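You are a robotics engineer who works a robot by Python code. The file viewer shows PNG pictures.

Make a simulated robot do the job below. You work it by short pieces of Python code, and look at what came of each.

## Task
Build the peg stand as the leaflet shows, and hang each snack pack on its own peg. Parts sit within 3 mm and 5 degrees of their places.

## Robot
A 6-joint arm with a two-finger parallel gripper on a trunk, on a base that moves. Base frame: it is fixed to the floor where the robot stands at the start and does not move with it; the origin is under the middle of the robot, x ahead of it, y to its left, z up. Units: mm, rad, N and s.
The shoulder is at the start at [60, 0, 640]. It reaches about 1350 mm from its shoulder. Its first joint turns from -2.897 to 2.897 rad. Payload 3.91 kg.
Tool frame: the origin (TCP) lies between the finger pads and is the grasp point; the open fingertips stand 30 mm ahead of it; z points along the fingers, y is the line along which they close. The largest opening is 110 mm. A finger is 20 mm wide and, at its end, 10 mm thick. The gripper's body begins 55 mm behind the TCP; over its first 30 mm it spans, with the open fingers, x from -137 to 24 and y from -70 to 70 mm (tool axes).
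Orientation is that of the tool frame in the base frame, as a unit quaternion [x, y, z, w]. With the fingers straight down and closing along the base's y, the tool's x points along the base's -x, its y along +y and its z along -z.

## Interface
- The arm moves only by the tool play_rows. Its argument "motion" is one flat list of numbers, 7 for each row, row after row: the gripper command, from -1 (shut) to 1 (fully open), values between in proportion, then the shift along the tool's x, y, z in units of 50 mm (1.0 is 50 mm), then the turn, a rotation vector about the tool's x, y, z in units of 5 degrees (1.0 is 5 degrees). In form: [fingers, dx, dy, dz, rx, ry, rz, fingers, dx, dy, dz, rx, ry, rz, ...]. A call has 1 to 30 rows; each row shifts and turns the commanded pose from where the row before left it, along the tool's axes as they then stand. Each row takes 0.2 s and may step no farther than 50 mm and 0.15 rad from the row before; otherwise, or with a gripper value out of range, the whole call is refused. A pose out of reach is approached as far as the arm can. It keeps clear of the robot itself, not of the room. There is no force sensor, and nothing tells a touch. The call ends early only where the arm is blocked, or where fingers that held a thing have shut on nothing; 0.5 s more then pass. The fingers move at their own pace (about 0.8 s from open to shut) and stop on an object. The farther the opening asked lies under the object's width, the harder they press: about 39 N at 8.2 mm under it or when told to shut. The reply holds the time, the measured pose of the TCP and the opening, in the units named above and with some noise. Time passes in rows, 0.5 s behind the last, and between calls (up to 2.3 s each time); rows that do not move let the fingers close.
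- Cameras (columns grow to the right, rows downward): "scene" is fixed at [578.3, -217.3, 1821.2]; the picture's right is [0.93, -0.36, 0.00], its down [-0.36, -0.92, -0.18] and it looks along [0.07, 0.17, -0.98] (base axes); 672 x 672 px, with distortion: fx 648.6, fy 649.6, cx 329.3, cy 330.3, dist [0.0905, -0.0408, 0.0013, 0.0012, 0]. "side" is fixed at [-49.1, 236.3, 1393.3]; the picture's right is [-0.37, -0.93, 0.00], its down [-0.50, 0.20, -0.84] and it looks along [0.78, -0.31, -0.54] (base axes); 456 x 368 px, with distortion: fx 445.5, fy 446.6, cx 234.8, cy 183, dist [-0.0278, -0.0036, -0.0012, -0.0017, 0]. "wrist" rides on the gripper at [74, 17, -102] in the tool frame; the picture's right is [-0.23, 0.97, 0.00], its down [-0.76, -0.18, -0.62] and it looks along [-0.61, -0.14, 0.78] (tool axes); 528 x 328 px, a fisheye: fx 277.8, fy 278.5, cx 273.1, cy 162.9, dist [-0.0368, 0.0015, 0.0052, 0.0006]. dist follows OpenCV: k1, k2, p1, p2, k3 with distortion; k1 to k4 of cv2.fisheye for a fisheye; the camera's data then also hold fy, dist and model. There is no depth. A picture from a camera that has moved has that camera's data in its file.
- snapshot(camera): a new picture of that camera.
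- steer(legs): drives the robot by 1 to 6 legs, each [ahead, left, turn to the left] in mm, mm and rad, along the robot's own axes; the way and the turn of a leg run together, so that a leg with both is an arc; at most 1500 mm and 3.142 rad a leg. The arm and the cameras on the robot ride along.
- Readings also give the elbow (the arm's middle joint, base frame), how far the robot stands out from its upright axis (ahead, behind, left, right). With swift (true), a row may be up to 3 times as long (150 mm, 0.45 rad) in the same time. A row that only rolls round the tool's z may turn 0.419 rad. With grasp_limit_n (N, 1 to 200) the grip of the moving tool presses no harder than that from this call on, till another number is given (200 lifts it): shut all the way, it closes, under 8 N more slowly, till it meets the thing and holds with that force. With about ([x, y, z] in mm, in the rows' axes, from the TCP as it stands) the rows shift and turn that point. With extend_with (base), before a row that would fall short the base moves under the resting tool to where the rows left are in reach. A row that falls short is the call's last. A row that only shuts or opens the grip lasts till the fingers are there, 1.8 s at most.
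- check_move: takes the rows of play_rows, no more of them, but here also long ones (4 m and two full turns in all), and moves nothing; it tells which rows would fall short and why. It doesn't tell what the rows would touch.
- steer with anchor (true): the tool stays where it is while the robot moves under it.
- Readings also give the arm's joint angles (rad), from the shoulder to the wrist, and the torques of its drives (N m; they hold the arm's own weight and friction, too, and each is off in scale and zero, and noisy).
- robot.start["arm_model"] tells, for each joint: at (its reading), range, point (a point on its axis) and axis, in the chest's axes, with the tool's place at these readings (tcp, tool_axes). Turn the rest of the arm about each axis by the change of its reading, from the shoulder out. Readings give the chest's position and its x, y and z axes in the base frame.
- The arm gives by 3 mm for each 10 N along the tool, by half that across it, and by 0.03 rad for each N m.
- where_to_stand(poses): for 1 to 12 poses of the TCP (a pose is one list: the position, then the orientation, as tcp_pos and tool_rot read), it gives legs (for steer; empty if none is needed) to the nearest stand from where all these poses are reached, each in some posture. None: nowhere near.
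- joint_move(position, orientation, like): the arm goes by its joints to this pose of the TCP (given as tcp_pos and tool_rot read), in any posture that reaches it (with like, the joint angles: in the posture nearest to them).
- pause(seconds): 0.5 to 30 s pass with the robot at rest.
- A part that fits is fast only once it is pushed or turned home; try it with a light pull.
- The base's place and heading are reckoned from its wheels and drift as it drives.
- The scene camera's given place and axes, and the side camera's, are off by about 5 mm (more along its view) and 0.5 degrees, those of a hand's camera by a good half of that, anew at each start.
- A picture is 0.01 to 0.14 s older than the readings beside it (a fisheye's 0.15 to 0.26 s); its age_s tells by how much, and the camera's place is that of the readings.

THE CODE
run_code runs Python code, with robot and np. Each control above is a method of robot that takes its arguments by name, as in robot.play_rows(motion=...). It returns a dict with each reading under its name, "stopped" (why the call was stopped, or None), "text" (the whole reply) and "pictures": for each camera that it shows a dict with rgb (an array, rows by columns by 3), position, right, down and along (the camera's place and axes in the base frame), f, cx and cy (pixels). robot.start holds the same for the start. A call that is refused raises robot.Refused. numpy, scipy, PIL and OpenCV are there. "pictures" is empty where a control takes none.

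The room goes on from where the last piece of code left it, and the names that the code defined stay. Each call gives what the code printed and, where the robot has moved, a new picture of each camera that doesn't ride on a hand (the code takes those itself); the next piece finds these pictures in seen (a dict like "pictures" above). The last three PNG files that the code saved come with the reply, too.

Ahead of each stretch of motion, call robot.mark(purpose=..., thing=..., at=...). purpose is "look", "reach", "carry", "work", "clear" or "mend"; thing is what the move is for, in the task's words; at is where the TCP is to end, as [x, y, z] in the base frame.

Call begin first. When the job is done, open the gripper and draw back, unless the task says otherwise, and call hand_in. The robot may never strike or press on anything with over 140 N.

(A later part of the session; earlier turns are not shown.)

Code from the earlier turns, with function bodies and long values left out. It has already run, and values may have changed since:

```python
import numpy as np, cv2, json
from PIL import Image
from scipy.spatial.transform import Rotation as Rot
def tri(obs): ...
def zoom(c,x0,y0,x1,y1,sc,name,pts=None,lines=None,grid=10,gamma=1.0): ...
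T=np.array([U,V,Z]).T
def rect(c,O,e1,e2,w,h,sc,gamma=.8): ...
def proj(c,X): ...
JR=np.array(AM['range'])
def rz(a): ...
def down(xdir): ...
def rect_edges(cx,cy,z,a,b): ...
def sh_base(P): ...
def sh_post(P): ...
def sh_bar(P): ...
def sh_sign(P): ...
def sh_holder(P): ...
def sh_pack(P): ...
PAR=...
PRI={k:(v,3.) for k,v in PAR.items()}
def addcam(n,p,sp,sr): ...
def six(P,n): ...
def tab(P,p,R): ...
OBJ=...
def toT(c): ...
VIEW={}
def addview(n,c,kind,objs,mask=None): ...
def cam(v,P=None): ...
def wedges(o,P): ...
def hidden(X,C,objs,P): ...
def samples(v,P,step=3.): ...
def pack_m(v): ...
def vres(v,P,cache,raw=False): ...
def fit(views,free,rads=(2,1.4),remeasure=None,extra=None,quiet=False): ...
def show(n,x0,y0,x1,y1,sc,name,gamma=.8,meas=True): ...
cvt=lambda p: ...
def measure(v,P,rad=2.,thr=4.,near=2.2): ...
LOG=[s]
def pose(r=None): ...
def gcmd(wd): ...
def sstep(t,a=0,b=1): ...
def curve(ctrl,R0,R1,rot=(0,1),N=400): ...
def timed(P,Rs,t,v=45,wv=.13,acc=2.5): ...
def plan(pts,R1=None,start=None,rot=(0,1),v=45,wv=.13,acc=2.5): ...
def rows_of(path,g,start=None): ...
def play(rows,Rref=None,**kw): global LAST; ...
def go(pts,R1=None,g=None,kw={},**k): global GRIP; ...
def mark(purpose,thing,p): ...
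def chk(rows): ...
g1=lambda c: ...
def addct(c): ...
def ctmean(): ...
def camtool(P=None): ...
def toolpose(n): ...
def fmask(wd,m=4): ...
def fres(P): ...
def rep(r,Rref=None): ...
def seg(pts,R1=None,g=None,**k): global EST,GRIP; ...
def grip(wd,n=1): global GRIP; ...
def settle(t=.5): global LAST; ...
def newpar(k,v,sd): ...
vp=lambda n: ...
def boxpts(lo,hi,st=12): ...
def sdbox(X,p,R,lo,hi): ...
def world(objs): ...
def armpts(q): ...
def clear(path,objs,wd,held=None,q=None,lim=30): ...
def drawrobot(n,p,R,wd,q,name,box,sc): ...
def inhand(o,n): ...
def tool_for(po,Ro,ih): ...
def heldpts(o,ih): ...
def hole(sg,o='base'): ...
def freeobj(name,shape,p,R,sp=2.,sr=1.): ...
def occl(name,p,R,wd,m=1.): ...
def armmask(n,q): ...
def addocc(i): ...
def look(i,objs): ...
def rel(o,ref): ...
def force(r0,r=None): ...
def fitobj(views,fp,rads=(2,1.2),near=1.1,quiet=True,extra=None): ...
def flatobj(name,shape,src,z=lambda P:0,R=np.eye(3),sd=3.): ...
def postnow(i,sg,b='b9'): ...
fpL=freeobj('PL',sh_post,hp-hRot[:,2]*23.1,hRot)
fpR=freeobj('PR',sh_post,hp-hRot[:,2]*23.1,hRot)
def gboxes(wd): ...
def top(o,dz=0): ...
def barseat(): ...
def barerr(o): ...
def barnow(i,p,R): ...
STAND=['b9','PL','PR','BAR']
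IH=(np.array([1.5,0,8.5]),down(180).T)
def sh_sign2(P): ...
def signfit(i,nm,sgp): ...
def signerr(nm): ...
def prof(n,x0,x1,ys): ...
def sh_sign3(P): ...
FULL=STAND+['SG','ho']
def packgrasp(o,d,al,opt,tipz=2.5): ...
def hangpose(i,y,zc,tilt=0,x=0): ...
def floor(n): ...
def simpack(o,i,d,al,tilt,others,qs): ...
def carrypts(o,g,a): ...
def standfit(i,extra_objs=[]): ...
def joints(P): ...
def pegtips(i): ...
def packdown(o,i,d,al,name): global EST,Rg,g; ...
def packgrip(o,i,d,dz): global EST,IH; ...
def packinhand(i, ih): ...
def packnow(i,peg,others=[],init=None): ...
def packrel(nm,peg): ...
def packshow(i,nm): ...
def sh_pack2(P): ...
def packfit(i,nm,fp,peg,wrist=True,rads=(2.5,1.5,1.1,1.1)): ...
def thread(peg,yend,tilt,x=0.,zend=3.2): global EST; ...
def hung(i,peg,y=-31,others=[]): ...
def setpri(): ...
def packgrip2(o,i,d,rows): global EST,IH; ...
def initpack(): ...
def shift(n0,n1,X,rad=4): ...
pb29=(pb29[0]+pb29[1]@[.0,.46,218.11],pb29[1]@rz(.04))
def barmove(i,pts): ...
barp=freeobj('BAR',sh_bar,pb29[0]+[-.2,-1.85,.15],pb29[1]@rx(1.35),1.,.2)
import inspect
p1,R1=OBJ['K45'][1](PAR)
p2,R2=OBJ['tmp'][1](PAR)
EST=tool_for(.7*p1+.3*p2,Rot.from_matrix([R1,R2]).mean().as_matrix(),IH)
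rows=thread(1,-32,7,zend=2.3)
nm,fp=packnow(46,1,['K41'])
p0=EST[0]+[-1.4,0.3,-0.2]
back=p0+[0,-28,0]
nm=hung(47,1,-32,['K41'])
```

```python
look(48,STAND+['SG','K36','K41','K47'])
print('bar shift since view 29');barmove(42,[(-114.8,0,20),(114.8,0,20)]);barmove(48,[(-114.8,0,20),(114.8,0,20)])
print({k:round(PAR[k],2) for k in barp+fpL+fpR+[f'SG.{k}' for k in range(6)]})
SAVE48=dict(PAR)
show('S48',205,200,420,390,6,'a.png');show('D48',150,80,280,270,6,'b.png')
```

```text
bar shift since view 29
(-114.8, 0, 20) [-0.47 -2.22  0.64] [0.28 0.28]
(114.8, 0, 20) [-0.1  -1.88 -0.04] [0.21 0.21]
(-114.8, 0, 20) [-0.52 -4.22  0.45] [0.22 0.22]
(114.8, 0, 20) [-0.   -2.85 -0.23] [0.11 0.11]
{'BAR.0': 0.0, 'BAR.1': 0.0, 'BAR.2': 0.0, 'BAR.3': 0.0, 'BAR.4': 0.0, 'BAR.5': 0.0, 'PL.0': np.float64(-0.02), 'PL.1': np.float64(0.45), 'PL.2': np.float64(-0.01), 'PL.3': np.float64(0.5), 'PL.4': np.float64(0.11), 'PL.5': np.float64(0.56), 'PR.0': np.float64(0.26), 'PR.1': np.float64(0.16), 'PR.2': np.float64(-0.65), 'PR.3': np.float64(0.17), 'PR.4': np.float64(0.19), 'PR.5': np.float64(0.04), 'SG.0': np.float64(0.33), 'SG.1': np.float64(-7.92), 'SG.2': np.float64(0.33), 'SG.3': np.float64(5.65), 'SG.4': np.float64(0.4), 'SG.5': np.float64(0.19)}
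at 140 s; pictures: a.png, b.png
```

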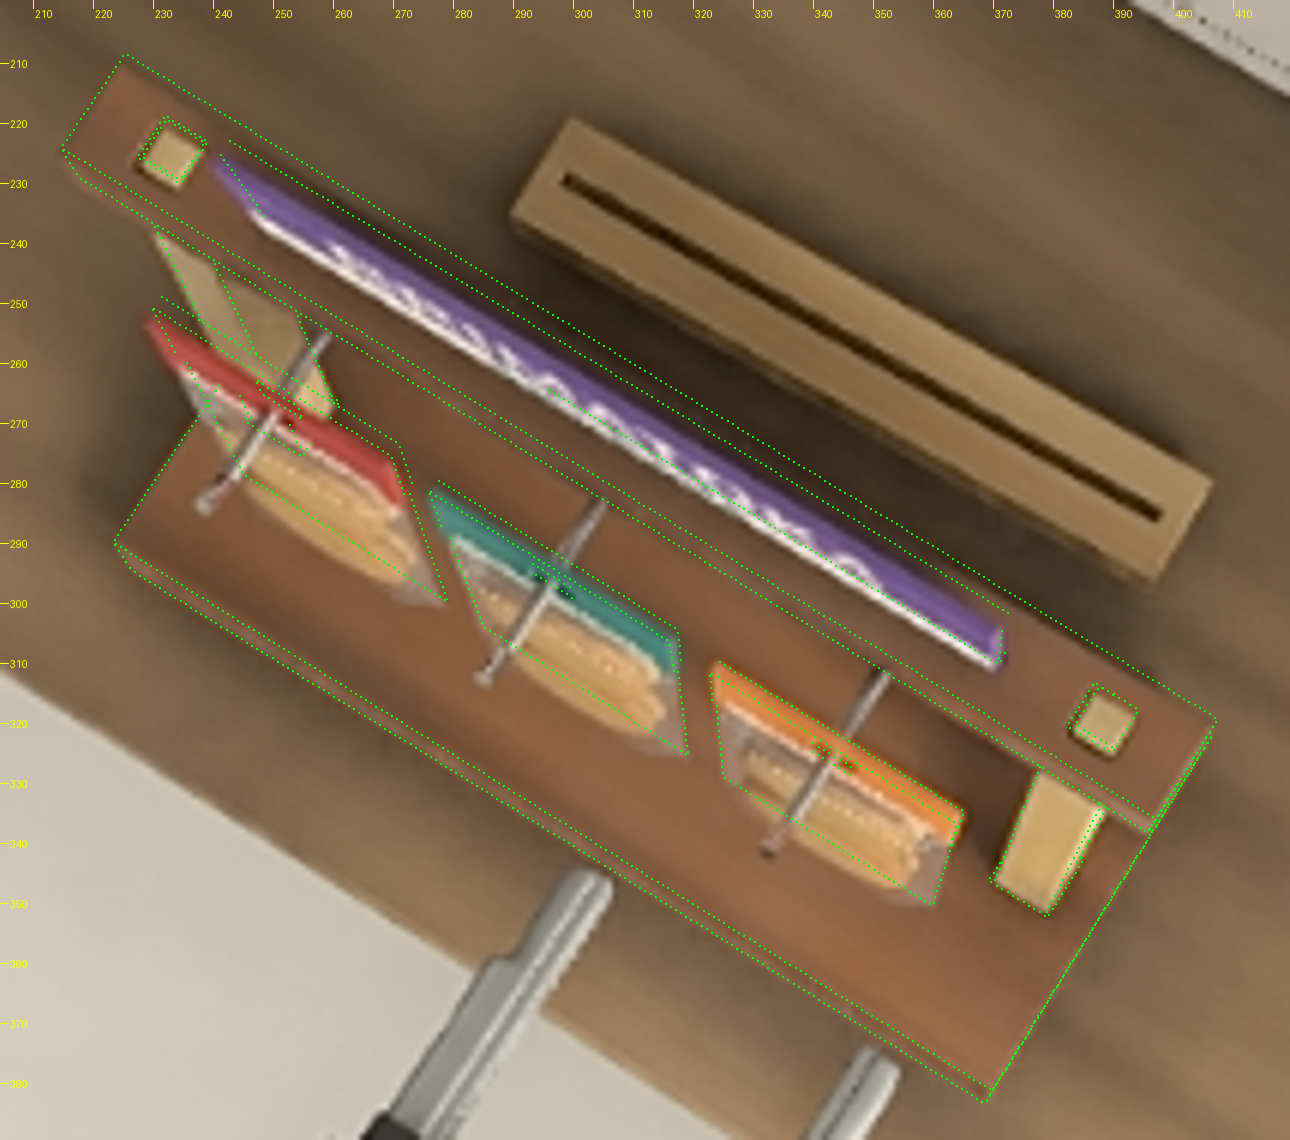

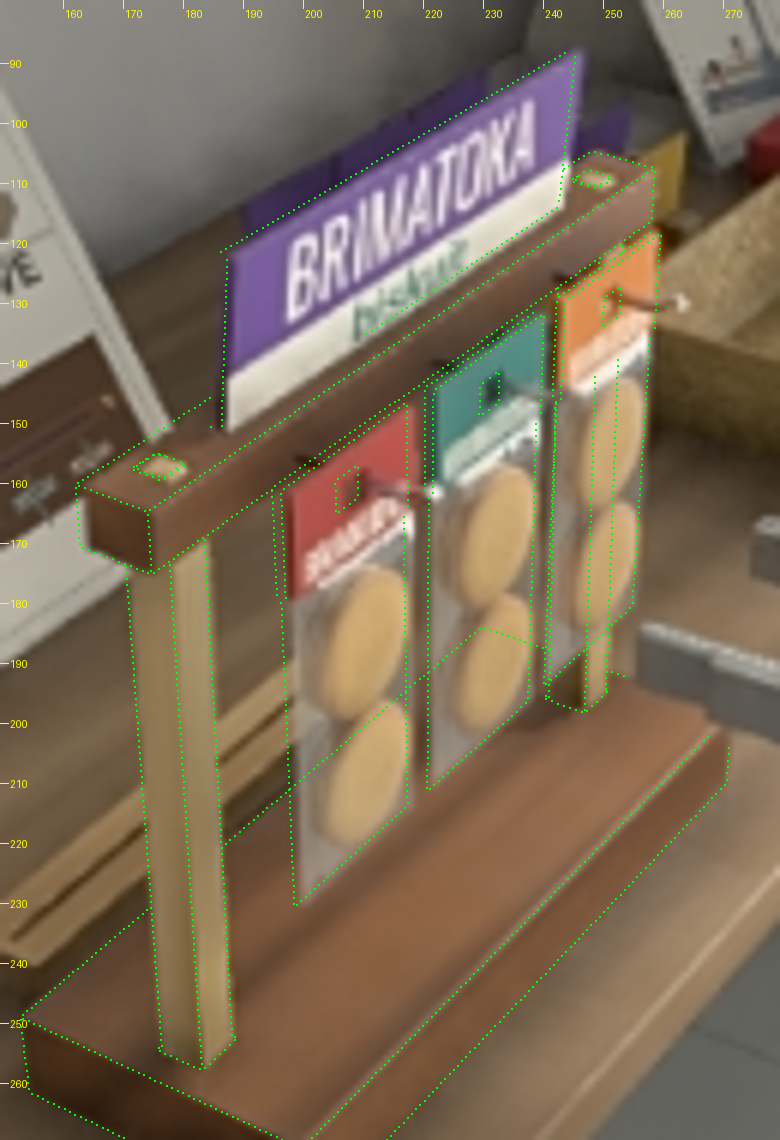

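```python
PAR['SG.1']=-10.5;PAR['SG.3']=6.5;PAR['BAR.1']=-2.8;PAR['BAR.3']=1.8;PAR['PL.3']=1.;PAR['PR.3']=.7
print({k:PRI.get(k) for k in barp+fpL+fpR+[f'SG.{k}' for k in range(6)]})
standfit(48,['K36','K41','K47']);standfit(48,['K36','K41','K47']);signerr('SG')
print({k:round(float(v),2) for k,v in PAR.items() if '.' not in k and '_' not in k})
show('S48',205,200,420,390,6,'a.png');show('D48',150,80,280,270,6,'b.png')
```

```text
{'BAR.0': (0.0, 1.0), 'BAR.1': (0.0, 1.0), 'BAR.2': (0.0, 1.0), 'BAR.3': (0.0, 0.2), 'BAR.4': (0.0, 0.2), 'BAR.5': (0.0, 0.2), 'PL.0': (0, 0.5), 'PL.1': (0, 0.5), 'PL.2': (0.0, 2.0), 'PL.3': (0.0, 1.0), 'PL.4': (0.0, 1.0), 'PL.5': (0.0, 1.0), 'PR.0': (0, 0.5), 'PR.1': (0, 0.5), 'PR.2': (0.0, 2.0), 'PR.3': (0.0, 1.0), 'PR.4': (0.0, 1.0), 'PR.5': (0.0, 1.0), 'SG.0': (0, 10), 'SG.1': (0, 10), 'SG.2': (0, 10), 'SG.3': (0, 10), 'SG.4': (0, 10), 'SG.5': (0, 10)}
base [np.float64(384.38), np.float64(511.93), np.float64(-0.47)]
PL [-114.69    0.24    9.05] [ 0.97 -0.06  0.01]
PR [114.99  -0.13   8.85] [ 0.75  0.04 -0.04]
BAR [ -0.09  -3.18 218.08] [1.83 0.03 0.2 ]
SG [ -0.17 -10.87 291.17] [7.15 0.1  0.21]
base [np.float64(384.38), np.float64(511.92), np.float64(-0.47)]
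PL [-114.69    0.24    9.06] [ 0.97 -0.07  0.02]
PR [115.    -0.16   8.74] [ 0.72  0.06 -0.09]
BAR [ -0.11  -3.07 218.08] [1.79 0.04 0.31]
SG [ -0.16 -10.87 291.17] [7.19 0.11 0.22]
[array([-0.18,  0.52, -8.47]), array([-0.18,  0.26, -8.65])] [ 5.4   0.05 -0.08] 62.8 180.4299210311314
{'zt': 800.72, 'bL': 269.83, 'bW': 109.17, 'bH': 31.64, 'sp': 229.56, 'bh': 17.77, 'pw': 15.49, 'tw': 9.53, 'pL': 208.91, 'tL': 20.07, 'rL': 269.65, 'rW': 24.39, 'rH': 19.33, 'rh': 10.71, 'slL': 181.36, 'slW': 3.72, 'sL': 180.43, 'sT': 3.0, 'sH': 62.8, 'hL': 200.01, 'hW': 31.82, 'hH': 15.55, 'kh': 10.7, 'kt': 14.11, 'kc': 34.98, 'kW': 60.06, 'kL': 143.09, 'kz': 6.0, 'sz': 68.47, 'tx': 0.2, 'ty': 0.39, 'S0': 6.24, 'S1': 1.2, 'S2': 1.37, 'S3': 0.02, 'S4': 0.32, 'S5': -0.05, 'D0': 5.35, 'D1': -1.6, 'D2': 1.2, 'D3': -0.04, 'D4': 0.02, 'D5': -0.03, 'H0': 0.22, 'H1': 1.46, 'H2': -0.32, 'H3': -0.1, 'H4': 0.51, 'H5': 0.42, 'fo': 1.2, 'fx': 9.85, 'fw0': 37.57, 'fw1': 110.37, 'kT': 3.0}
at 140 s; pictures: a.png, b.png
```

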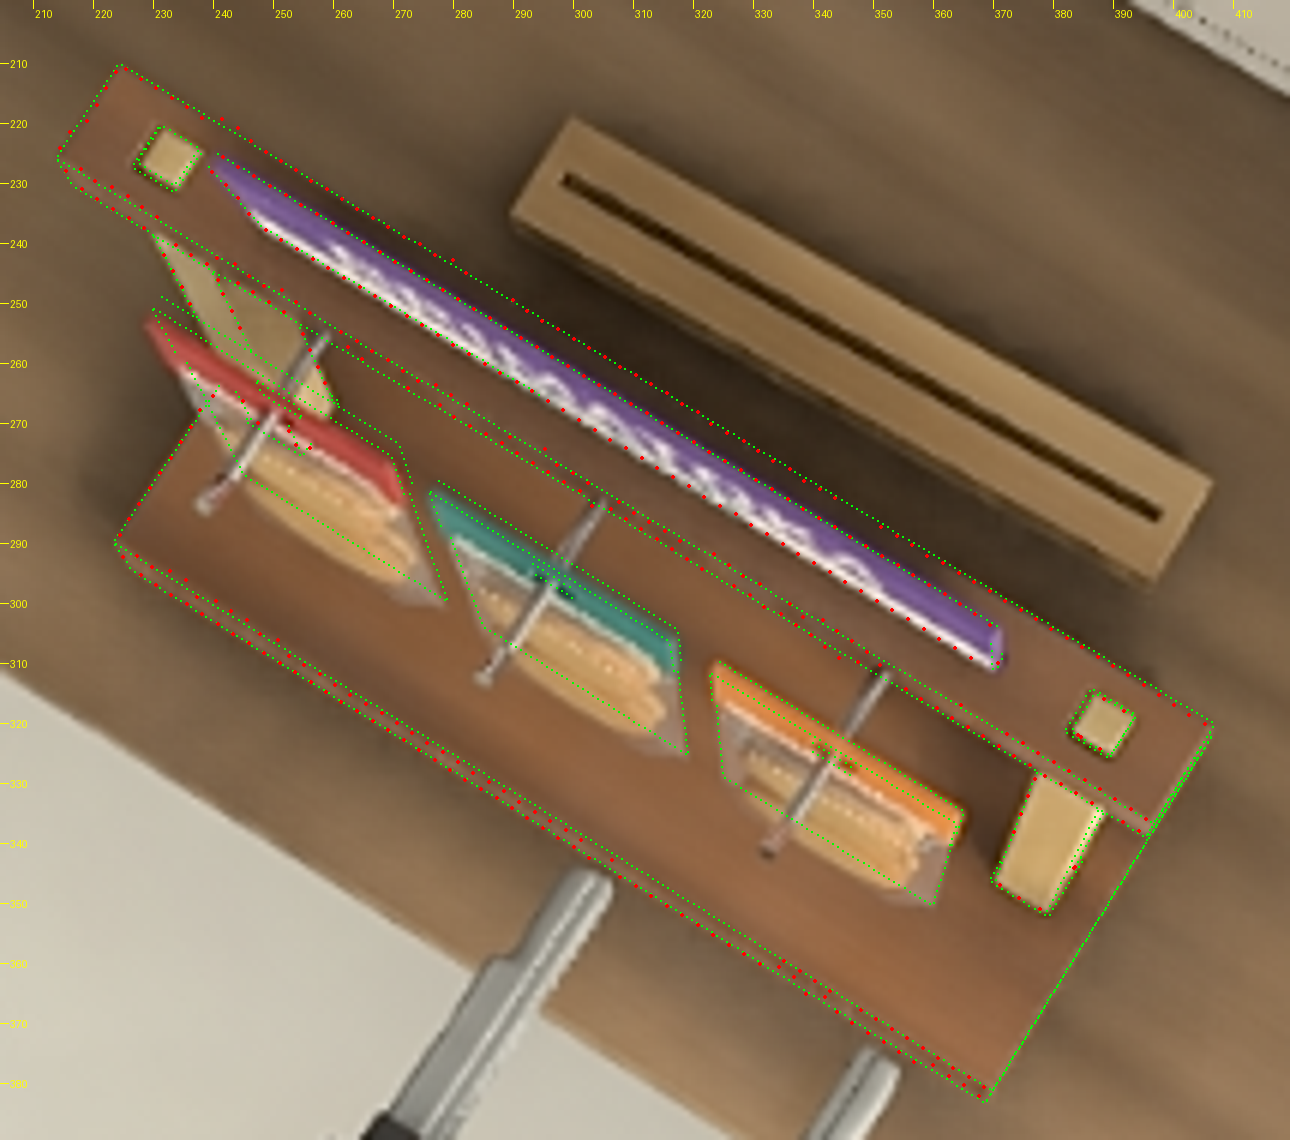

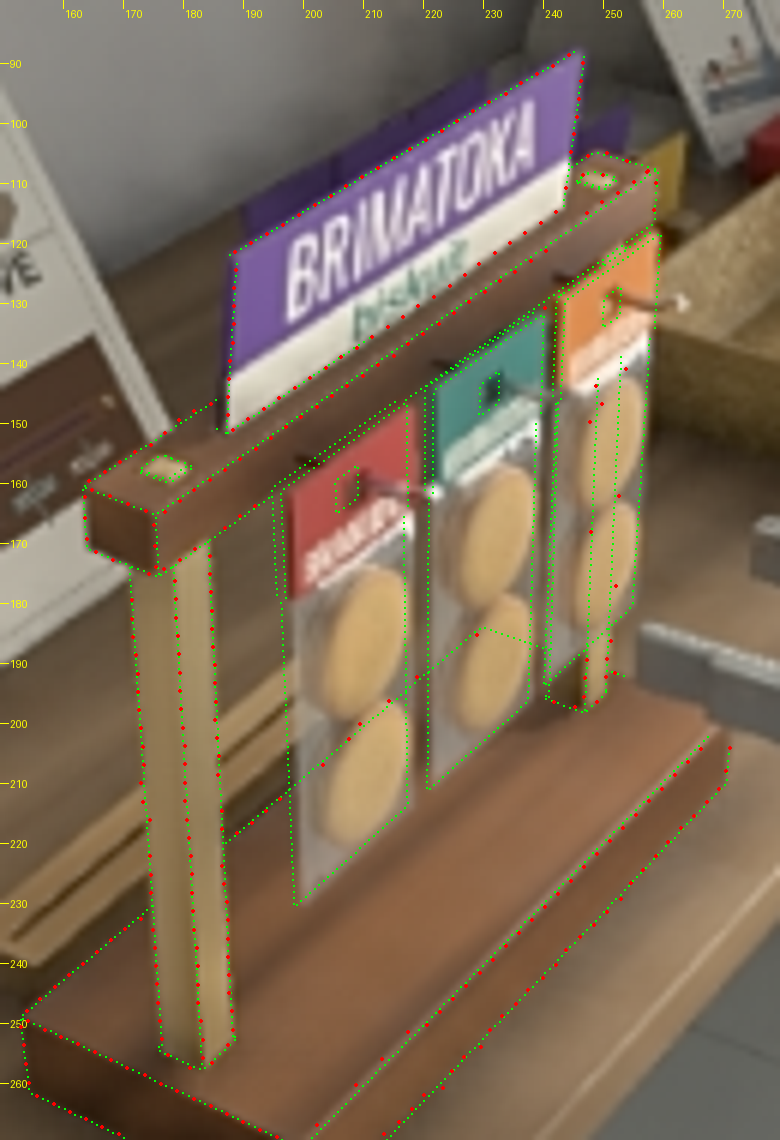

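```python
print(LOG[0].keys())
for i,r in enumerate(LOG):
    tq=[k for k in r if 'torq' in k][0]
    print(i,r.get('time',r.get('t')),np.round(T.T@np.array(r['tcp_pos']),1),round(r['gripper_width'],1),np.round(r[tq],1))
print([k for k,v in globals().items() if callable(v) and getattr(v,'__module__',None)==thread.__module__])
```

```text
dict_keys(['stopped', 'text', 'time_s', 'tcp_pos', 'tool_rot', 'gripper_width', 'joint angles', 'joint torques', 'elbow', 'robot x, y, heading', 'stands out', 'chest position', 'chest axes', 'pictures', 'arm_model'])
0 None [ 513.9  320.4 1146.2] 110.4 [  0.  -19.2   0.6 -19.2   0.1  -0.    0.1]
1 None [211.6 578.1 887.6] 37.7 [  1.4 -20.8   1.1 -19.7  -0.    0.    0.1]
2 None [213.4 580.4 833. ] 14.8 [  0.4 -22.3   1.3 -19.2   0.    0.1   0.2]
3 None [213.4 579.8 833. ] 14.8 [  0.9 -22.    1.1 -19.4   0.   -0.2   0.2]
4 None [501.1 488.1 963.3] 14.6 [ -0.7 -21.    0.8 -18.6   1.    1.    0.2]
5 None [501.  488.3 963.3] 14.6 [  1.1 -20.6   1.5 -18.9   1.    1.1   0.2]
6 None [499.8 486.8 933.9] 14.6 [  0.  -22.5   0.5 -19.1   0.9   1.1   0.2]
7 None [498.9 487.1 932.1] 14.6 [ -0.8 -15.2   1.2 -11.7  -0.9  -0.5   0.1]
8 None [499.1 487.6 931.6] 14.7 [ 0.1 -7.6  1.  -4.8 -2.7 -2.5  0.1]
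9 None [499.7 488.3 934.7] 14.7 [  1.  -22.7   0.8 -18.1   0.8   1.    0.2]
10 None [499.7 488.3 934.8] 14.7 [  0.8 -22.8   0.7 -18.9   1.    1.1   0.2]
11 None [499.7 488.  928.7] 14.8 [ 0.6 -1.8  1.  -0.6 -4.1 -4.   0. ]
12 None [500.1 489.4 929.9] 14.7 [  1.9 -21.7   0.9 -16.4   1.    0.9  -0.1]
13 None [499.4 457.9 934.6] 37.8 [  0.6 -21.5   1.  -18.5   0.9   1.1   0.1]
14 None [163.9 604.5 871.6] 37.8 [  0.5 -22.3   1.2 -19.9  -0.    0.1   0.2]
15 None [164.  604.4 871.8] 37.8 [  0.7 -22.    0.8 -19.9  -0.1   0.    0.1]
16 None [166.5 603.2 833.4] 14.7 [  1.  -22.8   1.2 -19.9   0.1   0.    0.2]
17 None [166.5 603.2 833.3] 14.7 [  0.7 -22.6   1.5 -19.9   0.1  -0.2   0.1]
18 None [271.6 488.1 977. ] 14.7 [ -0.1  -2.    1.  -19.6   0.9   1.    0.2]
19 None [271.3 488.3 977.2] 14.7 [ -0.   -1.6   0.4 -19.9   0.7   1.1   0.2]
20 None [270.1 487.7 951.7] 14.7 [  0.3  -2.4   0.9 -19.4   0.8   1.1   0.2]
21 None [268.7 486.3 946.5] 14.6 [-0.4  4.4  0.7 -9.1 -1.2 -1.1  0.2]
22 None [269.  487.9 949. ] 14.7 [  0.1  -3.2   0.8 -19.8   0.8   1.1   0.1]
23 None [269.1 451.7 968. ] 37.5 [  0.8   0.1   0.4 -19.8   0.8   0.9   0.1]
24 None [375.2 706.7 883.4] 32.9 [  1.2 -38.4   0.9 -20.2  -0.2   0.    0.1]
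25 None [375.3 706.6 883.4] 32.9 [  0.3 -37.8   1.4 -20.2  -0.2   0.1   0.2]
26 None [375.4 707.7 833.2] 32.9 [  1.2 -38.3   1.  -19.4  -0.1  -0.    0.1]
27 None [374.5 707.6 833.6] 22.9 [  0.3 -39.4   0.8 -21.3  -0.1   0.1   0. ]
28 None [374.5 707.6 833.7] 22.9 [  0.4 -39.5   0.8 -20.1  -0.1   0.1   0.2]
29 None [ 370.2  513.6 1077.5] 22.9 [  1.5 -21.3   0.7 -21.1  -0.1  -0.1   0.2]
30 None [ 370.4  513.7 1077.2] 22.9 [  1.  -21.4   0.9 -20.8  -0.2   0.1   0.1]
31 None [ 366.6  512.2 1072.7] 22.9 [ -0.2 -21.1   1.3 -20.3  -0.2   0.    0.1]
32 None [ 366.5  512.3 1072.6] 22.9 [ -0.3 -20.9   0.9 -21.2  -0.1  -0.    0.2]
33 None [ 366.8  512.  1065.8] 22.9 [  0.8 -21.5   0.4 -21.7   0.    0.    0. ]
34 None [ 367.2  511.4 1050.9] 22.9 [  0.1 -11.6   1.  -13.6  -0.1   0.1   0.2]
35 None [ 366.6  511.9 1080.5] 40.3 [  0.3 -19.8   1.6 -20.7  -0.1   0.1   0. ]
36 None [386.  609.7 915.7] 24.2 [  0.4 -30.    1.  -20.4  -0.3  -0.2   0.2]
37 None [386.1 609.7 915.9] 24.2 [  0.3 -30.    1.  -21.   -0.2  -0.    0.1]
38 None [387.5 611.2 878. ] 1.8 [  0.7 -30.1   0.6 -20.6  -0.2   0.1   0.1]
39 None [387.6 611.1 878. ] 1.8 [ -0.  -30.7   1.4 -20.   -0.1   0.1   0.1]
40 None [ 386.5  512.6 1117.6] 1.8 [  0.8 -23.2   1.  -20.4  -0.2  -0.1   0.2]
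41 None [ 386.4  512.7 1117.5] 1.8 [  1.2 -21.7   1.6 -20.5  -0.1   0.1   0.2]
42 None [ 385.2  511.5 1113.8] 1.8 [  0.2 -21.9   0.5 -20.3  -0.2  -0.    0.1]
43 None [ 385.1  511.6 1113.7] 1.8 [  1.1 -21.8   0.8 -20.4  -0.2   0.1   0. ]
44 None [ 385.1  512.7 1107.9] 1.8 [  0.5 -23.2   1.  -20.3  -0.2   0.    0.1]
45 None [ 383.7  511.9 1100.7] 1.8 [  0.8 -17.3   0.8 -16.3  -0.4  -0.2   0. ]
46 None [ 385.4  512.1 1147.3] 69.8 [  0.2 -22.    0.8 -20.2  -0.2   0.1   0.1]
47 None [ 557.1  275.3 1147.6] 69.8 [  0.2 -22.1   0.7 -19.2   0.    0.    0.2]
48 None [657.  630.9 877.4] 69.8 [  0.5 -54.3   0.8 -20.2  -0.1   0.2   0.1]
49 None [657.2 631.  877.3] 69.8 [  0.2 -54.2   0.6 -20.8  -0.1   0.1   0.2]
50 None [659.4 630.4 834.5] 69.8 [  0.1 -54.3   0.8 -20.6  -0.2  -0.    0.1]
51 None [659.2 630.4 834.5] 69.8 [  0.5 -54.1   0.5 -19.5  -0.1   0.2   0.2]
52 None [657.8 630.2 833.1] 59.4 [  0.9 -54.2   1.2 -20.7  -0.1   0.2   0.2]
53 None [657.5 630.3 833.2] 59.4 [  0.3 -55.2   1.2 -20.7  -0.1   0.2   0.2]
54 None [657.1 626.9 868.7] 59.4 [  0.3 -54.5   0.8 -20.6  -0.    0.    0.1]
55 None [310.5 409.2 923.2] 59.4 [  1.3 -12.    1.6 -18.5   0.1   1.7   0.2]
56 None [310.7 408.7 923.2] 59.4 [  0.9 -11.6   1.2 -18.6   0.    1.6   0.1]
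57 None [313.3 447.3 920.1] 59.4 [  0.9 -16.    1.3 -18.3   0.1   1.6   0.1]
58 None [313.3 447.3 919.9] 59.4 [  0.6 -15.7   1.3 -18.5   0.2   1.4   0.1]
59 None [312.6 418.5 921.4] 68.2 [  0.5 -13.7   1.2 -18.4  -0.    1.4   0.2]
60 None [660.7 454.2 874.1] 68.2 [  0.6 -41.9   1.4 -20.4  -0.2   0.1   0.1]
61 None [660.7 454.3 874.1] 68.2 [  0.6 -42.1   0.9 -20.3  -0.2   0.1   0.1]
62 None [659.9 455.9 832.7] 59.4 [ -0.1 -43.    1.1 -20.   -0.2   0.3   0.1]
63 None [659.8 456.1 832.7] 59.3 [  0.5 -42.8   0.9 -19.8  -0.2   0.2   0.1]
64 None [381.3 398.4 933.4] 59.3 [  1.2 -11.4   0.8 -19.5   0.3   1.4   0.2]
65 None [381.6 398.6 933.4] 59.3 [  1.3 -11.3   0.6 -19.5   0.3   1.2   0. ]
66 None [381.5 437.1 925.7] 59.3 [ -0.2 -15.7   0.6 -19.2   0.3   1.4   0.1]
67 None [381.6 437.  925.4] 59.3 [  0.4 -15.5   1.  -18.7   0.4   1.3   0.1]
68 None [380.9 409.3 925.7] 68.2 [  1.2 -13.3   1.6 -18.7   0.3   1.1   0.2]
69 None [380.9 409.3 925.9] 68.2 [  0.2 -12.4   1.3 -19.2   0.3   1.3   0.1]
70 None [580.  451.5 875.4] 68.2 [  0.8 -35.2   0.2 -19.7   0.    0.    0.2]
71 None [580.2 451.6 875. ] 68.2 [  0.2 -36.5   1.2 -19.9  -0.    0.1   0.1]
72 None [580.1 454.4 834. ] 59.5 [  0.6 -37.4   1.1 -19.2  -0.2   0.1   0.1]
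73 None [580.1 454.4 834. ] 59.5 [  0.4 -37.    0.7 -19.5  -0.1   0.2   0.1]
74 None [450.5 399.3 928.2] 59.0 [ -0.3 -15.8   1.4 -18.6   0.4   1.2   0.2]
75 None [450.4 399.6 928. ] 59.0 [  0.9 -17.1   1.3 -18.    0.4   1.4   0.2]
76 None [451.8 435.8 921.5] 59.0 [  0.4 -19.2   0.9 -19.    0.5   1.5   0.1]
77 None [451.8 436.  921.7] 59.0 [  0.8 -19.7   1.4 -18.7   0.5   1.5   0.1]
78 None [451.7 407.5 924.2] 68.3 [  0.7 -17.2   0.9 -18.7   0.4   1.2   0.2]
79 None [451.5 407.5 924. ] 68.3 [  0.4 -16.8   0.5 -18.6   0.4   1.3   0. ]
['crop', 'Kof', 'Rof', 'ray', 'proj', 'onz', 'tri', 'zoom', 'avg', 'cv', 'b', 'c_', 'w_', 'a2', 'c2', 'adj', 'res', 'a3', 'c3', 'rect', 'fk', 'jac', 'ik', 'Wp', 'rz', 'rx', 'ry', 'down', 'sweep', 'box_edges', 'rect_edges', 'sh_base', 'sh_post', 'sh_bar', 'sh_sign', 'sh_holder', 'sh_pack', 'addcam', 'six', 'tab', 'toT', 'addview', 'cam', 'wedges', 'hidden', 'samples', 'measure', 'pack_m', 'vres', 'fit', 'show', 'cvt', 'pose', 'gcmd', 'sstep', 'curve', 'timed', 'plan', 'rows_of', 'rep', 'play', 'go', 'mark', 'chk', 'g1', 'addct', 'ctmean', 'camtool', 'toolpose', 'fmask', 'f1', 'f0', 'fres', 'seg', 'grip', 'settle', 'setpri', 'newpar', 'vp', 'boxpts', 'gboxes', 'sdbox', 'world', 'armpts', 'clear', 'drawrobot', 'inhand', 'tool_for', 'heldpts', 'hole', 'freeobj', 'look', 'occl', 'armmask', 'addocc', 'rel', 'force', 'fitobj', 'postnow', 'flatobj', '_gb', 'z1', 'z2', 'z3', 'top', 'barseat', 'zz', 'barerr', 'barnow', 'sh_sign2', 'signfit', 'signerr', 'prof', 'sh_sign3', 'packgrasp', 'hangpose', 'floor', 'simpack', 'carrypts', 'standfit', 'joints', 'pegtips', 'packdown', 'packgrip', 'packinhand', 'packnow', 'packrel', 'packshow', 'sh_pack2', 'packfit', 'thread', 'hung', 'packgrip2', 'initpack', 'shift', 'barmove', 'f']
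at 140 s; pictures: none, as the robot has not moved
```

```python
for i in range(29,49):
    if f'S{i}' in VIEW and f'D{i}' in VIEW:
        o=[]
        for x in[(-114.8,0,20),(114.8,0,20),(-114.8,-8,-90),(-114.8,-8,-180)]:
            X=pb29[0]+pb29[1]@x
            try:
                Y,r_=tri([(cam(k+'29'),shift(k+'29',f'{k}{i}',X)) for k in'SD']);o.append(np.round(Y-X,2))
            except Exception as e:o.append(None)
        print(i,*o)
print([ (i,round(r['time_s'],1)) for i,r in enumerate(LOG)][55:])
```

```text
29 [-0.03 -0.01 -0.03] [ 0.    0.   -0.06] [-0.03 -0.01 -0.02] [-0.03 -0.01 -0.02]
30 [ 0.18  0.02 -0.18] [ 0.05 -1.13 -0.23] [-0.1   0.08 -0.27] [ 0.15 -0.03  0.91]
31 [ 0.08  0.01 -0.08] [-0.03 -1.04 -0.2 ] [-0.08  0.11 -0.56] [ 0.89 -0.05  4.98]
32 [ 0.07  0.01 -0.08] [-0.17 -1.06 -0.13] [-0.14  0.13 -1.26] [ 0.97 -0.06  5.41]
33 [ 0.15  0.01 -0.16] [ 0.15 -0.96 -0.34] [-0.37  0.15 -0.81] [ 0.2  -0.05  1.11]
34 [-0.34 -0.04  0.26] [-0.    0.05 -0.07] [-0.13  0.05  0.38] [ 0.04  0.04 -0.22]
35 [-0.34 -0.04  0.26] [-0.01  0.05 -0.06] [ 5.95  5.5  -1.03] [ 1.46 -7.7  10.28]
36 [-0.36 -0.18  0.37] [ 0.01 -0.16 -0.1 ] [6.48 5.48 1.69] [-0.88 -5.81  3.05]
37 [ 0.06 -0.1  -0.01] [-0.11 -1.04 -0.09] [13.74  4.4  12.51] [ 0.53 -5.84 11.22]
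38 [-0.1  -0.11  0.16] [ 0.03 -0.53 -0.09] [13.38  4.25 12.13] [ 1.04 -5.89 14.6 ]
39 [-0.35 -0.18  0.36] [-0.03 -0.09 -0.02] [ 9.56  6.48 -1.06] [ 0.78 -5.82 12.09]
40 [-0.35 -0.18  0.36] [-0.03 -0.08 -0.02] [11.    5.11 -5.66] [ 2.39 -6.28 20.42]
41 [-0.41 -2.16  0.59] [-0.1  -1.84 -0.04] [-0.77 -4.15 27.91] [ 0.68 -6.25 10.14]
42 [-0.47 -2.22  0.64] [-0.1  -1.88 -0.04] [-0.69 -4.17 27.8 ] [ 0.76 -6.29 10.44]
43 [-0.07 -2.4   0.25] [-0.02 -2.6  -0.13] [-1.06 -1.49 29.84] [ 1.73 -6.53 16.75]
44 [-0.18 -2.39  0.37] [ 0.06 -2.29 -0.12] [-0.02 -1.72 34.66] [ 1.88 -6.54 17.53]
45 [-0.45 -2.24  0.62] [-0.1  -1.89 -0.04] [-0.64 -1.7  35.19] [ 1.99 -6.55 17.57]
46 [-0.47 -2.22  0.64] [-0.09 -1.9  -0.04] [-1.26 -1.64 36.71] [ 2.39 -6.6  19.51]
47 [-0.52 -4.22  0.45] [-0.   -2.84 -0.23] [-0.95 -2.57 36.78] [ 2.72 -2.37 13.94]
48 [-0.52 -4.22  0.45] [-0.   -2.85 -0.23] [-0.99 -2.6  36.84] [ 2.74 -2.38 14.08]
[(55, 92.1), (56, 92.6), (57, 95.2), (58, 95.7), (59, 97.8), (60, 104.9), (61, 105.4), (62, 107.4), (63, 107.9), (64, 112.3), (65, 112.8), (66, 115.5), (67, 116.0), (68, 118.0), (69, 120.7), (70, 124.2), (71, 124.7), (72, 127.0), (73, 127.5), (74, 131.7), (75, 132.2), (76, 134.7), (77, 135.2), (78, 137.3), (79, 138.9)]
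at 140 s; pictures: none, as the robot has not moved
```

```python
p0,R0=OBJ['b9'][1](PAR)
for n in VIEW:
    if n[0]=='W':
        c=cam(n)
        o=[]
        for sg in(-1,1):
            X=p0+R0@[sg*PAR['sp']/2,0,PAR['bH']];uv=proj(c,X)[0]
            o.append((round(float(np.linalg.norm(np.array(c['position'])-X))),np.round(uv)))
        print(n,o)
```

```text
W0 [(516, array([454.,  11.])), (481, array([363.,  94.]))]
W1 [(176, array([148.,  35.])), (346, array([ -5., 135.]))]
W2 [(128, array([104.,  59.])), (323, array([-36., 165.]))]
W3 [(256, array([572., -88.])), (140, array([ 204., -121.]))]
W4 [(252, array([573., -45.])), (131, array([222., -69.]))]
W5 [(251, array([574., -43.])), (129, array([220., -67.]))]
W6 [(251, array([574., -47.])), (130, array([218., -73.]))]
W7 [(248, array([576., -41.])), (126, array([215., -64.]))]
W8 [(249, array([577., -43.])), (128, array([219., -66.]))]
W9 [(191, array([69., 34.])), (382, array([-37., 131.]))]
W10 [(162, array([28., 52.])), (368, array([-60., 149.]))]
W11 [(147, array([ 201., -143.])), (286, array([-45.,  47.]))]
W12 [(136, array([209., -89.])), (281, array([-34.,  81.]))]
W13 [(137, array([210., -94.])), (281, array([-34.,  79.]))]
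W14 [(176, array([ 218., -105.])), (301, array([-13.,  44.]))]
W15 [(262, array([ 7., 61.])), (327, array([128., 246.]))]
W16 [(239, array([-35.,  90.])), (309, array([117., 283.]))]
W17 [(350, array([248., -38.])), (404, array([289., 121.]))]
W18 [(345, array([251., -38.])), (401, array([292., 123.]))]
W19 [(338, array([251., -38.])), (395, array([292., 126.]))]
W20 [(322, array([249., -38.])), (382, array([293., 132.]))]
W21 [(352, array([253., -35.])), (407, array([293., 123.]))]
W22 [(222, array([104., -23.])), (288, array([199., 207.]))]
W23 [(193, array([ 69., -15.])), (264, array([191., 237.]))]
W24 [(391, array([250., -47.])), (430, array([287., 100.]))]
W25 [(385, array([250., -47.])), (426, array([289., 101.]))]
W26 [(382, array([248., -47.])), (424, array([287., 103.]))]
W27 [(375, array([249., -46.])), (418, array([288., 106.]))]
W28 [(420, array([251., -43.])), (458, array([286.,  94.]))]
W29 [(521, array([ 382., -154.])), (473, array([411., -26.]))]
W30 [(464, array([ 11., 223.])), (294, array([122., 241.]))]
W31 [(450, array([ -5., 247.])), (272, array([107., 275.]))]
W32 [(451, array([ -5., 247.])), (273, array([106., 276.]))]
W33 [(457, array([  5., 229.])), (285, array([118., 246.]))]
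W34 [(268, array([249., 177.])), (311, array([464., 136.]))]
W35 [(238, array([243., 204.])), (284, array([483., 155.]))]
W36 [(262, array([246., 180.])), (306, array([466., 138.]))]
W37 [(435, array([-33., 165.])), (232, array([ 43., 106.]))]
W38 [(423, array([-52., 184.])), (208, array([ 12., 138.]))]
W39 [(306, array([187., 164.])), (295, array([400., 125.]))]
W40 [(278, array([177., 188.])), (265, array([413., 143.]))]
W41 [(295, array([182., 167.])), (283, array([403., 125.]))]
W42 [(295, array([181., 163.])), (283, array([402., 121.]))]
W43 [(363, array([-13., 148.])), (182, array([119.,  65.]))]
W44 [(348, array([-38., 169.])), (150, array([83., 89.]))]
W45 [(338, array([137., 191.])), (275, array([338., 153.]))]
W46 [(315, array([125., 209.])), (243, array([344., 170.]))]
W47 [(329, array([134., 191.])), (264, array([341., 150.]))]
W48 [(329, array([134., 191.])), (264, array([341., 150.]))]
at 140 s; pictures: none, as the robot has not moved
```

```python
tiles=[]
for n,sg in[('W1',-1),('W2',-1),('W9',-1),('W23',1),('W43',1),('W44',1)]:
    c=cam(n);X=p0+R0@[sg*PAR['sp']/2,0,PAR['bH']]
    c=dict(c);c['rgb']=VIEW[n]['c']['rgb']
    im=rect(c,X-[18,18,0],np.array([1,0,0.]),np.array([0,1,0.]),36,36,14,gamma=.7).copy()
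    for k in range(0,37,2):
        im[min(k*14,503),:6]=(0,255,0);im[:6,min(k*14,503)]=(0,255,0)
    tiles.append(im)
Image.fromarray(np.vstack([np.hstack(tiles[:3]),np.hstack(tiles[3:])])).save('a.png')
zoom(VIEW['W48']['c'],0,0,528,328,2.5,'b.png',grid=50,gamma=.8)
```

```text
at 140 s; pictures: a.png, b.png
```

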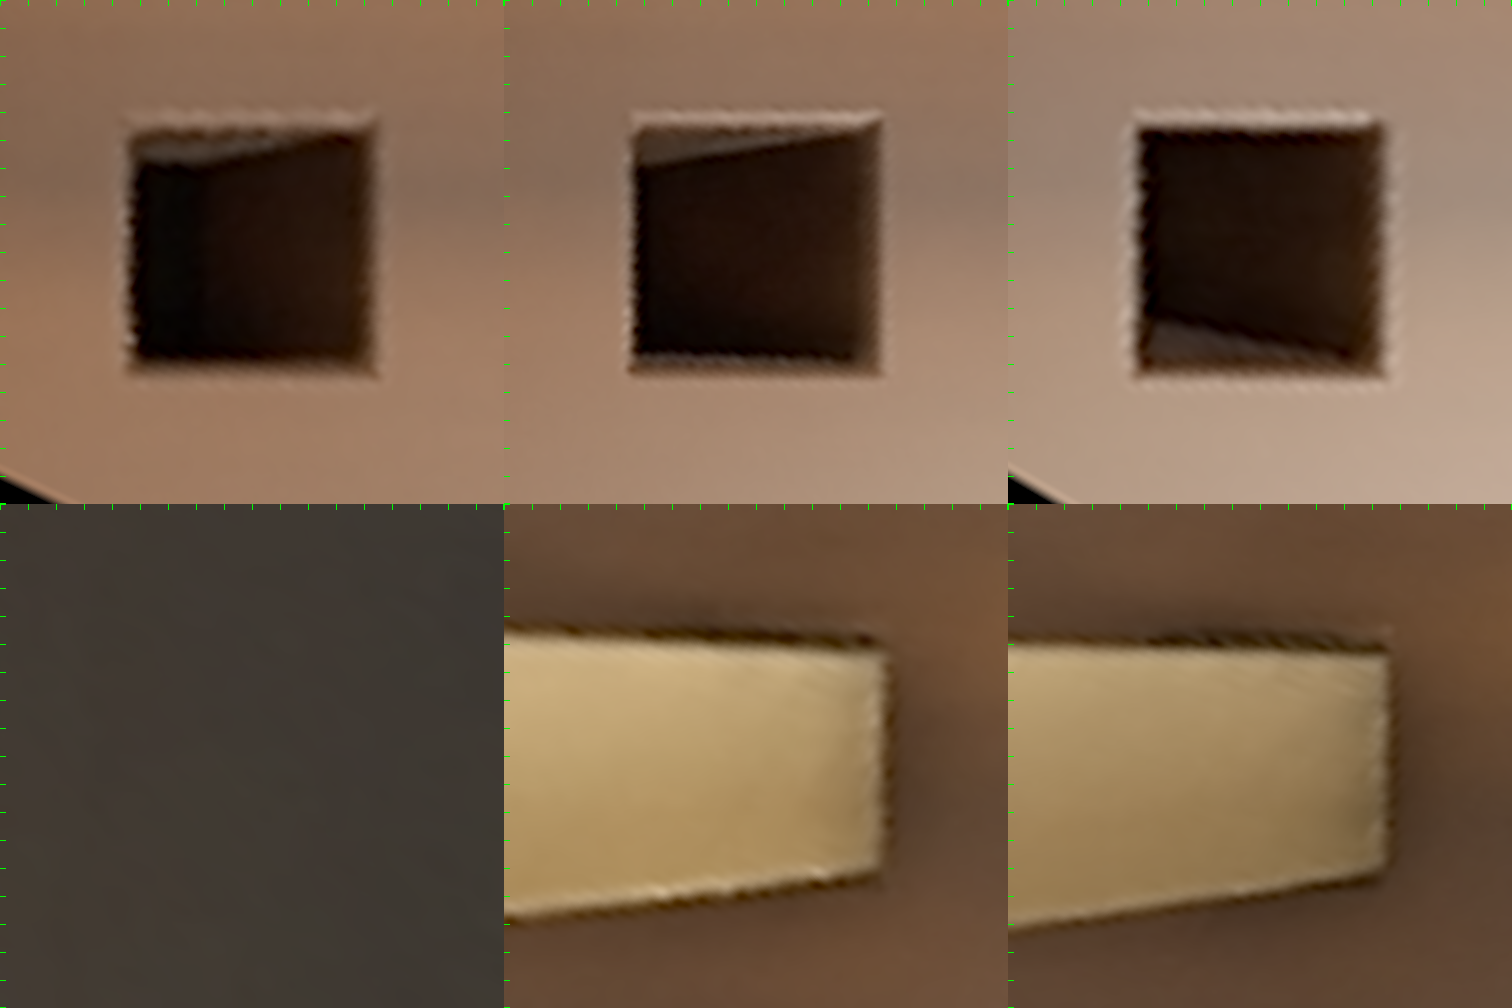

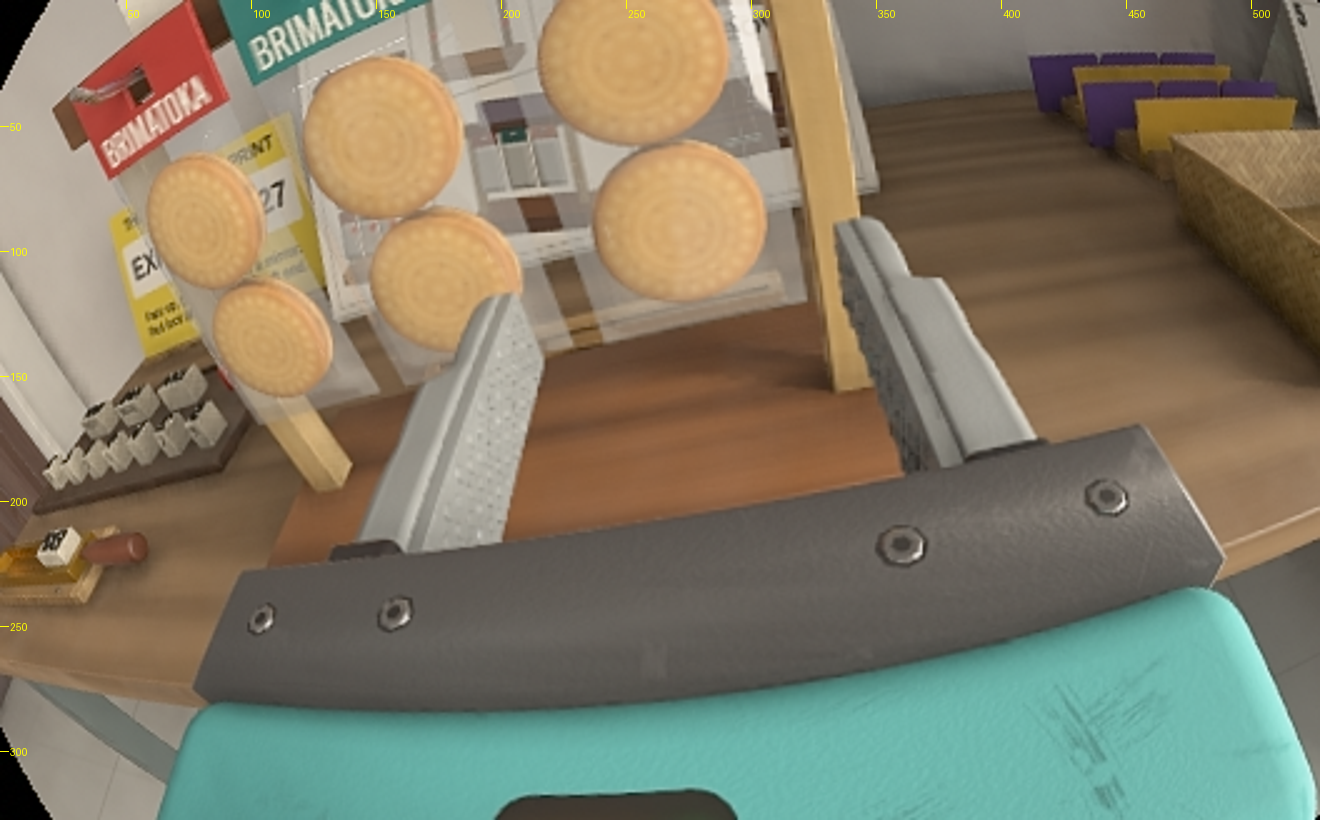

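```python
ALL=FULL+['K36','K41','K47']
ps,Rs=OBJ['SG'][1](PAR);print(ps,EST,pose())
for k in('RED','GRN'):print(k,OBJ[k][0].__name__,OBJ[k][0](PAR)[1])
OBJ['ORA']=(OBJ['GRN'][0],OBJ['K47'][1]);ALL=FULL+['RED','GRN','ORA']
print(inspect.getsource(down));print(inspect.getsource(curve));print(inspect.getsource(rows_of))
for xd in([-1,0,0],[1,0,0]):
    Rd=rz(PAR['b9_a'])@down(np.array(xd,float))
    top_=np.array([ps[0],ps[1]+.5,1132.])
    pts=[EST[0]+[-5,-25,50],[415,380,1120],[388,470,1185],top_+[0,0,25],top_]
    path=plan(pts,Rd,start=EST,rot=(.15,.9))
    clear(path,ALL,68,lim=45);print(chk(rows_of(path,20,EST)))
```

```text
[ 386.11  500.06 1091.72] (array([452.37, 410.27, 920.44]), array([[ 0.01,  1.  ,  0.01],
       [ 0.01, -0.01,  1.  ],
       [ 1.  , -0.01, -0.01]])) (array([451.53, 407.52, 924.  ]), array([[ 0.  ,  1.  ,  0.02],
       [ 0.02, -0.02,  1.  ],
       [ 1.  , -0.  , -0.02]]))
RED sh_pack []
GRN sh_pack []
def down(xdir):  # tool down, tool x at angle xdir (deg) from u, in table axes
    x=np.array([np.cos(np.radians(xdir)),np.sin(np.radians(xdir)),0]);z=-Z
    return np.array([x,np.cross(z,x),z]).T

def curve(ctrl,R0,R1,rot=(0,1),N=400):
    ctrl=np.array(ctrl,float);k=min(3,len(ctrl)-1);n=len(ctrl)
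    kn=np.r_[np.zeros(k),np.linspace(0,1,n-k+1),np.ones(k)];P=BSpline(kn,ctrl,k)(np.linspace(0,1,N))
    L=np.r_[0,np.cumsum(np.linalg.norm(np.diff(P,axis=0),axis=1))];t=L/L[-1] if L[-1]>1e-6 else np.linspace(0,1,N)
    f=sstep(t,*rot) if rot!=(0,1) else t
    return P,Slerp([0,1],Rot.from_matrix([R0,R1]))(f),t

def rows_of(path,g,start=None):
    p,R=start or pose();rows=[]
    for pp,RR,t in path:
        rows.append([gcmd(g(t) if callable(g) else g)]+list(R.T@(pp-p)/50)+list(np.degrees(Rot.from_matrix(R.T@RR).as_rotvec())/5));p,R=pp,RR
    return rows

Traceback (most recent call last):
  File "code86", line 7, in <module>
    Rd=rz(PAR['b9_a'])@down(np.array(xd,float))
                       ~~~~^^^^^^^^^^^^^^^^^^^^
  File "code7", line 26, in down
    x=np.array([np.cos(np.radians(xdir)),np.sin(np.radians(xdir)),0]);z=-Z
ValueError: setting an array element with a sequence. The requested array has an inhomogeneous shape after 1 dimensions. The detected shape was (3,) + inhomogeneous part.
at 140 s; pictures: none, as the robot has not moved
```

```python
for xd in(180,0):
    Rd=rz(PAR['b9_a'])@down(xd)
    top_=np.array([ps[0],ps[1]+.5,1132.])
    pts=[EST[0]+[-5,-25,50],[415,380,1120],[388,470,1185],top_+[0,0,25],top_]
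    path=plan(pts,Rd,start=EST,rot=(.15,.9))
    clear(path,ALL,68,lim=45);print(chk(rows_of(path,20,EST)))
print(JR)
```

```text
rows 21 margin 0.23 step 0.25 [-0.39  0.23  0.    1.19  0.    1.72  1.33] [((22.0, 0.36), ('f+', 'peg1')), ((30.0, 0.26), ('f-', 'peg0')), ((33.6, 1.0), ('f-', 'SG0')), ((34.5, 1.0), ('f+', 'SG0')), ((36.7, 0.04), ('f-', 'GRN0')), ((36.9, 0.04), ('f+', 'ORA0')), ((36.9, 0.04), ('f-', 'ORA0'))]
21 every row is in reach
None
rows 21 margin -1.47 step 1.15 [-0.39  0.23  0.    1.19  0.    1.72  4.47] [((20.2, 0.36), ('f-', 'peg0')), ((33.6, 1.0), ('f+', 'SG0')), ((34.5, 1.0), ('f-', 'SG0')), ((34.9, 0.26), ('f+', 'peg1')), ((36.6, 0.04), ('f-', 'GRN0')), ((36.8, 0.04), ('f+', 'ORA0')), ((36.9, 0.04), ('f-', 'ORA0')), ((44.2, 0.36), ('F-', 'peg0'))]
21 would fall short: row 8, 9, 10, 11, 12, 13, 14, 15, 16, 17, 18, 19, 20 (row 8: joint 6 at its end (1 is at the shoulder); short by 10.0 mm and 0.105 rad; another posture of the arm reaches the last pose; with extend_with the robot looks for a place from which the rows are in reach)
None
[[-2.86  2.86]
 [-1.47  2.06]
 [ 0.    0.  ]
 [ 0.03  2.57]
 [-2.86  2.86]
 [-2.01  2.01]
 [-3.    3.  ]]
at 140 s; pictures: scene, side
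```

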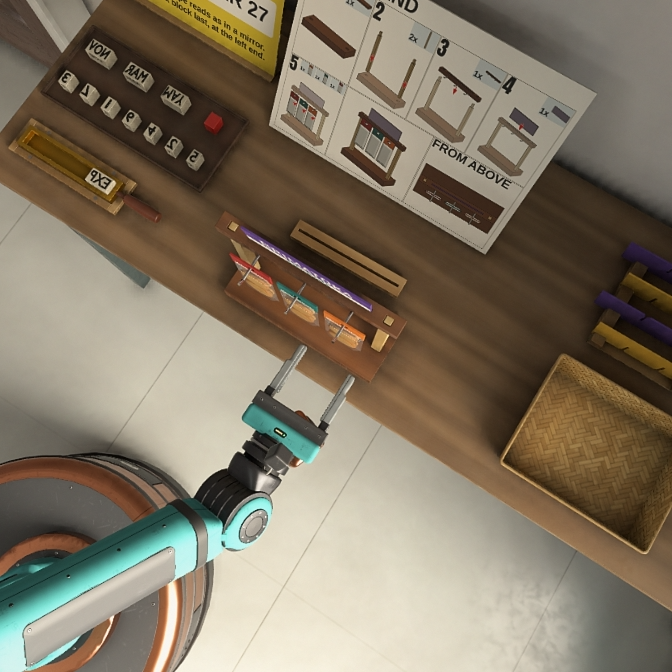

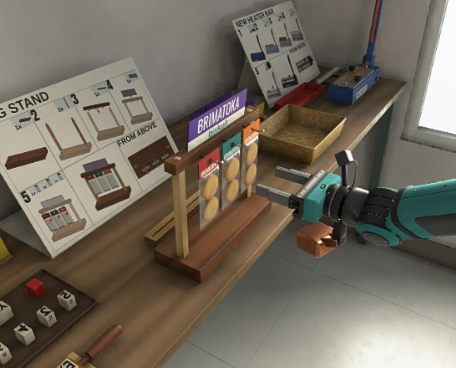

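```python
Rd=rz(PAR['b9_a'])@down(180)
top_=np.array([ps[0],ps[1]+1,1133.])
pts=[EST[0]+[-5,-25,50],[415,378,1115],[388,468,1178],top_+[0,0,22],top_]
clear(plan(pts,Rd,start=EST,rot=(.15,.9)),ALL,68,lim=35)
mark('mend','sign of the peg stand',top_)
rows=seg(pts,Rd,g=lambda t:68+(24-68)*float(sstep(np.array(t),.3,.8)),rot=(.15,.9))
play(rows);settle()
look(49,STAND+['SG','ho','K36','K41','K47'])
barmove(49,[(-114.8,0,20),(114.8,0,20)])
show('W49',0,0,528,328,2.5,'c.png');show('S49',205,200,420,390,6,'a.png');show('D49',150,50,280,270,6,'b.png')
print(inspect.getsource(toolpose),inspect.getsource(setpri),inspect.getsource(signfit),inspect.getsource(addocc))
```

```text
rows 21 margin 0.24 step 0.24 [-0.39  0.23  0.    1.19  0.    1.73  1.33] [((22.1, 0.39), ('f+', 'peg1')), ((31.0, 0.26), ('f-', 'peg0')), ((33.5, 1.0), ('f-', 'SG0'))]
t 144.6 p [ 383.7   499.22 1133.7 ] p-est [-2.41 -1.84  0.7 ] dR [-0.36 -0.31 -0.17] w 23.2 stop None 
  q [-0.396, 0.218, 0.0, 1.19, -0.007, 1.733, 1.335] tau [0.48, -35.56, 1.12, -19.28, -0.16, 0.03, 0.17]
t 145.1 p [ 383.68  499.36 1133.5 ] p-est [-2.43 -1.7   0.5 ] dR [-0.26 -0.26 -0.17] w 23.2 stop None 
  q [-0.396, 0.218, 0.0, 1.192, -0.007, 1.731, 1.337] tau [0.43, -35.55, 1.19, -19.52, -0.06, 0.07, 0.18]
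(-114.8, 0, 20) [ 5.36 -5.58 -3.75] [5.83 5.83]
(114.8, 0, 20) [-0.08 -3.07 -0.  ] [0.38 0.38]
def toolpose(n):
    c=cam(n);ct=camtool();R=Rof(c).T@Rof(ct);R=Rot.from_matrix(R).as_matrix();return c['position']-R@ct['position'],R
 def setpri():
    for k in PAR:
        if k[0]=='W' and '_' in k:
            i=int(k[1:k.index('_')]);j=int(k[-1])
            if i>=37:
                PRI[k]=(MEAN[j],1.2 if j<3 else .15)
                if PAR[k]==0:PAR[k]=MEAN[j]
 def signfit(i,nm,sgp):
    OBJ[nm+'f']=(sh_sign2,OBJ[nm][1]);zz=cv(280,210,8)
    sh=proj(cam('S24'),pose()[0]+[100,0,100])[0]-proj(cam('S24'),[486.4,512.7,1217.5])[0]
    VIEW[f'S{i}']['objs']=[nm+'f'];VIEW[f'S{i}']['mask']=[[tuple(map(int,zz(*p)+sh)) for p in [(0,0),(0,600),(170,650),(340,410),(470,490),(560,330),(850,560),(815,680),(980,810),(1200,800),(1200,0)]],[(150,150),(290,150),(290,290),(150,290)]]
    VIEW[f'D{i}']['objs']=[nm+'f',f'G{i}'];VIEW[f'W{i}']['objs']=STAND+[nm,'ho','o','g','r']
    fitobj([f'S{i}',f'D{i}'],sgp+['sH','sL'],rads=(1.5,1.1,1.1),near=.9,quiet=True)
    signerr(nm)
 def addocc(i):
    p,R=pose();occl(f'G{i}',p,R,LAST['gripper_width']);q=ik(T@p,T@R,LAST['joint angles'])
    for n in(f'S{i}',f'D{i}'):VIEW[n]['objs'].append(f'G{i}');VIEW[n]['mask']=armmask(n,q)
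at 145 s; pictures: scene, side, c.png, a.png, b.png
```

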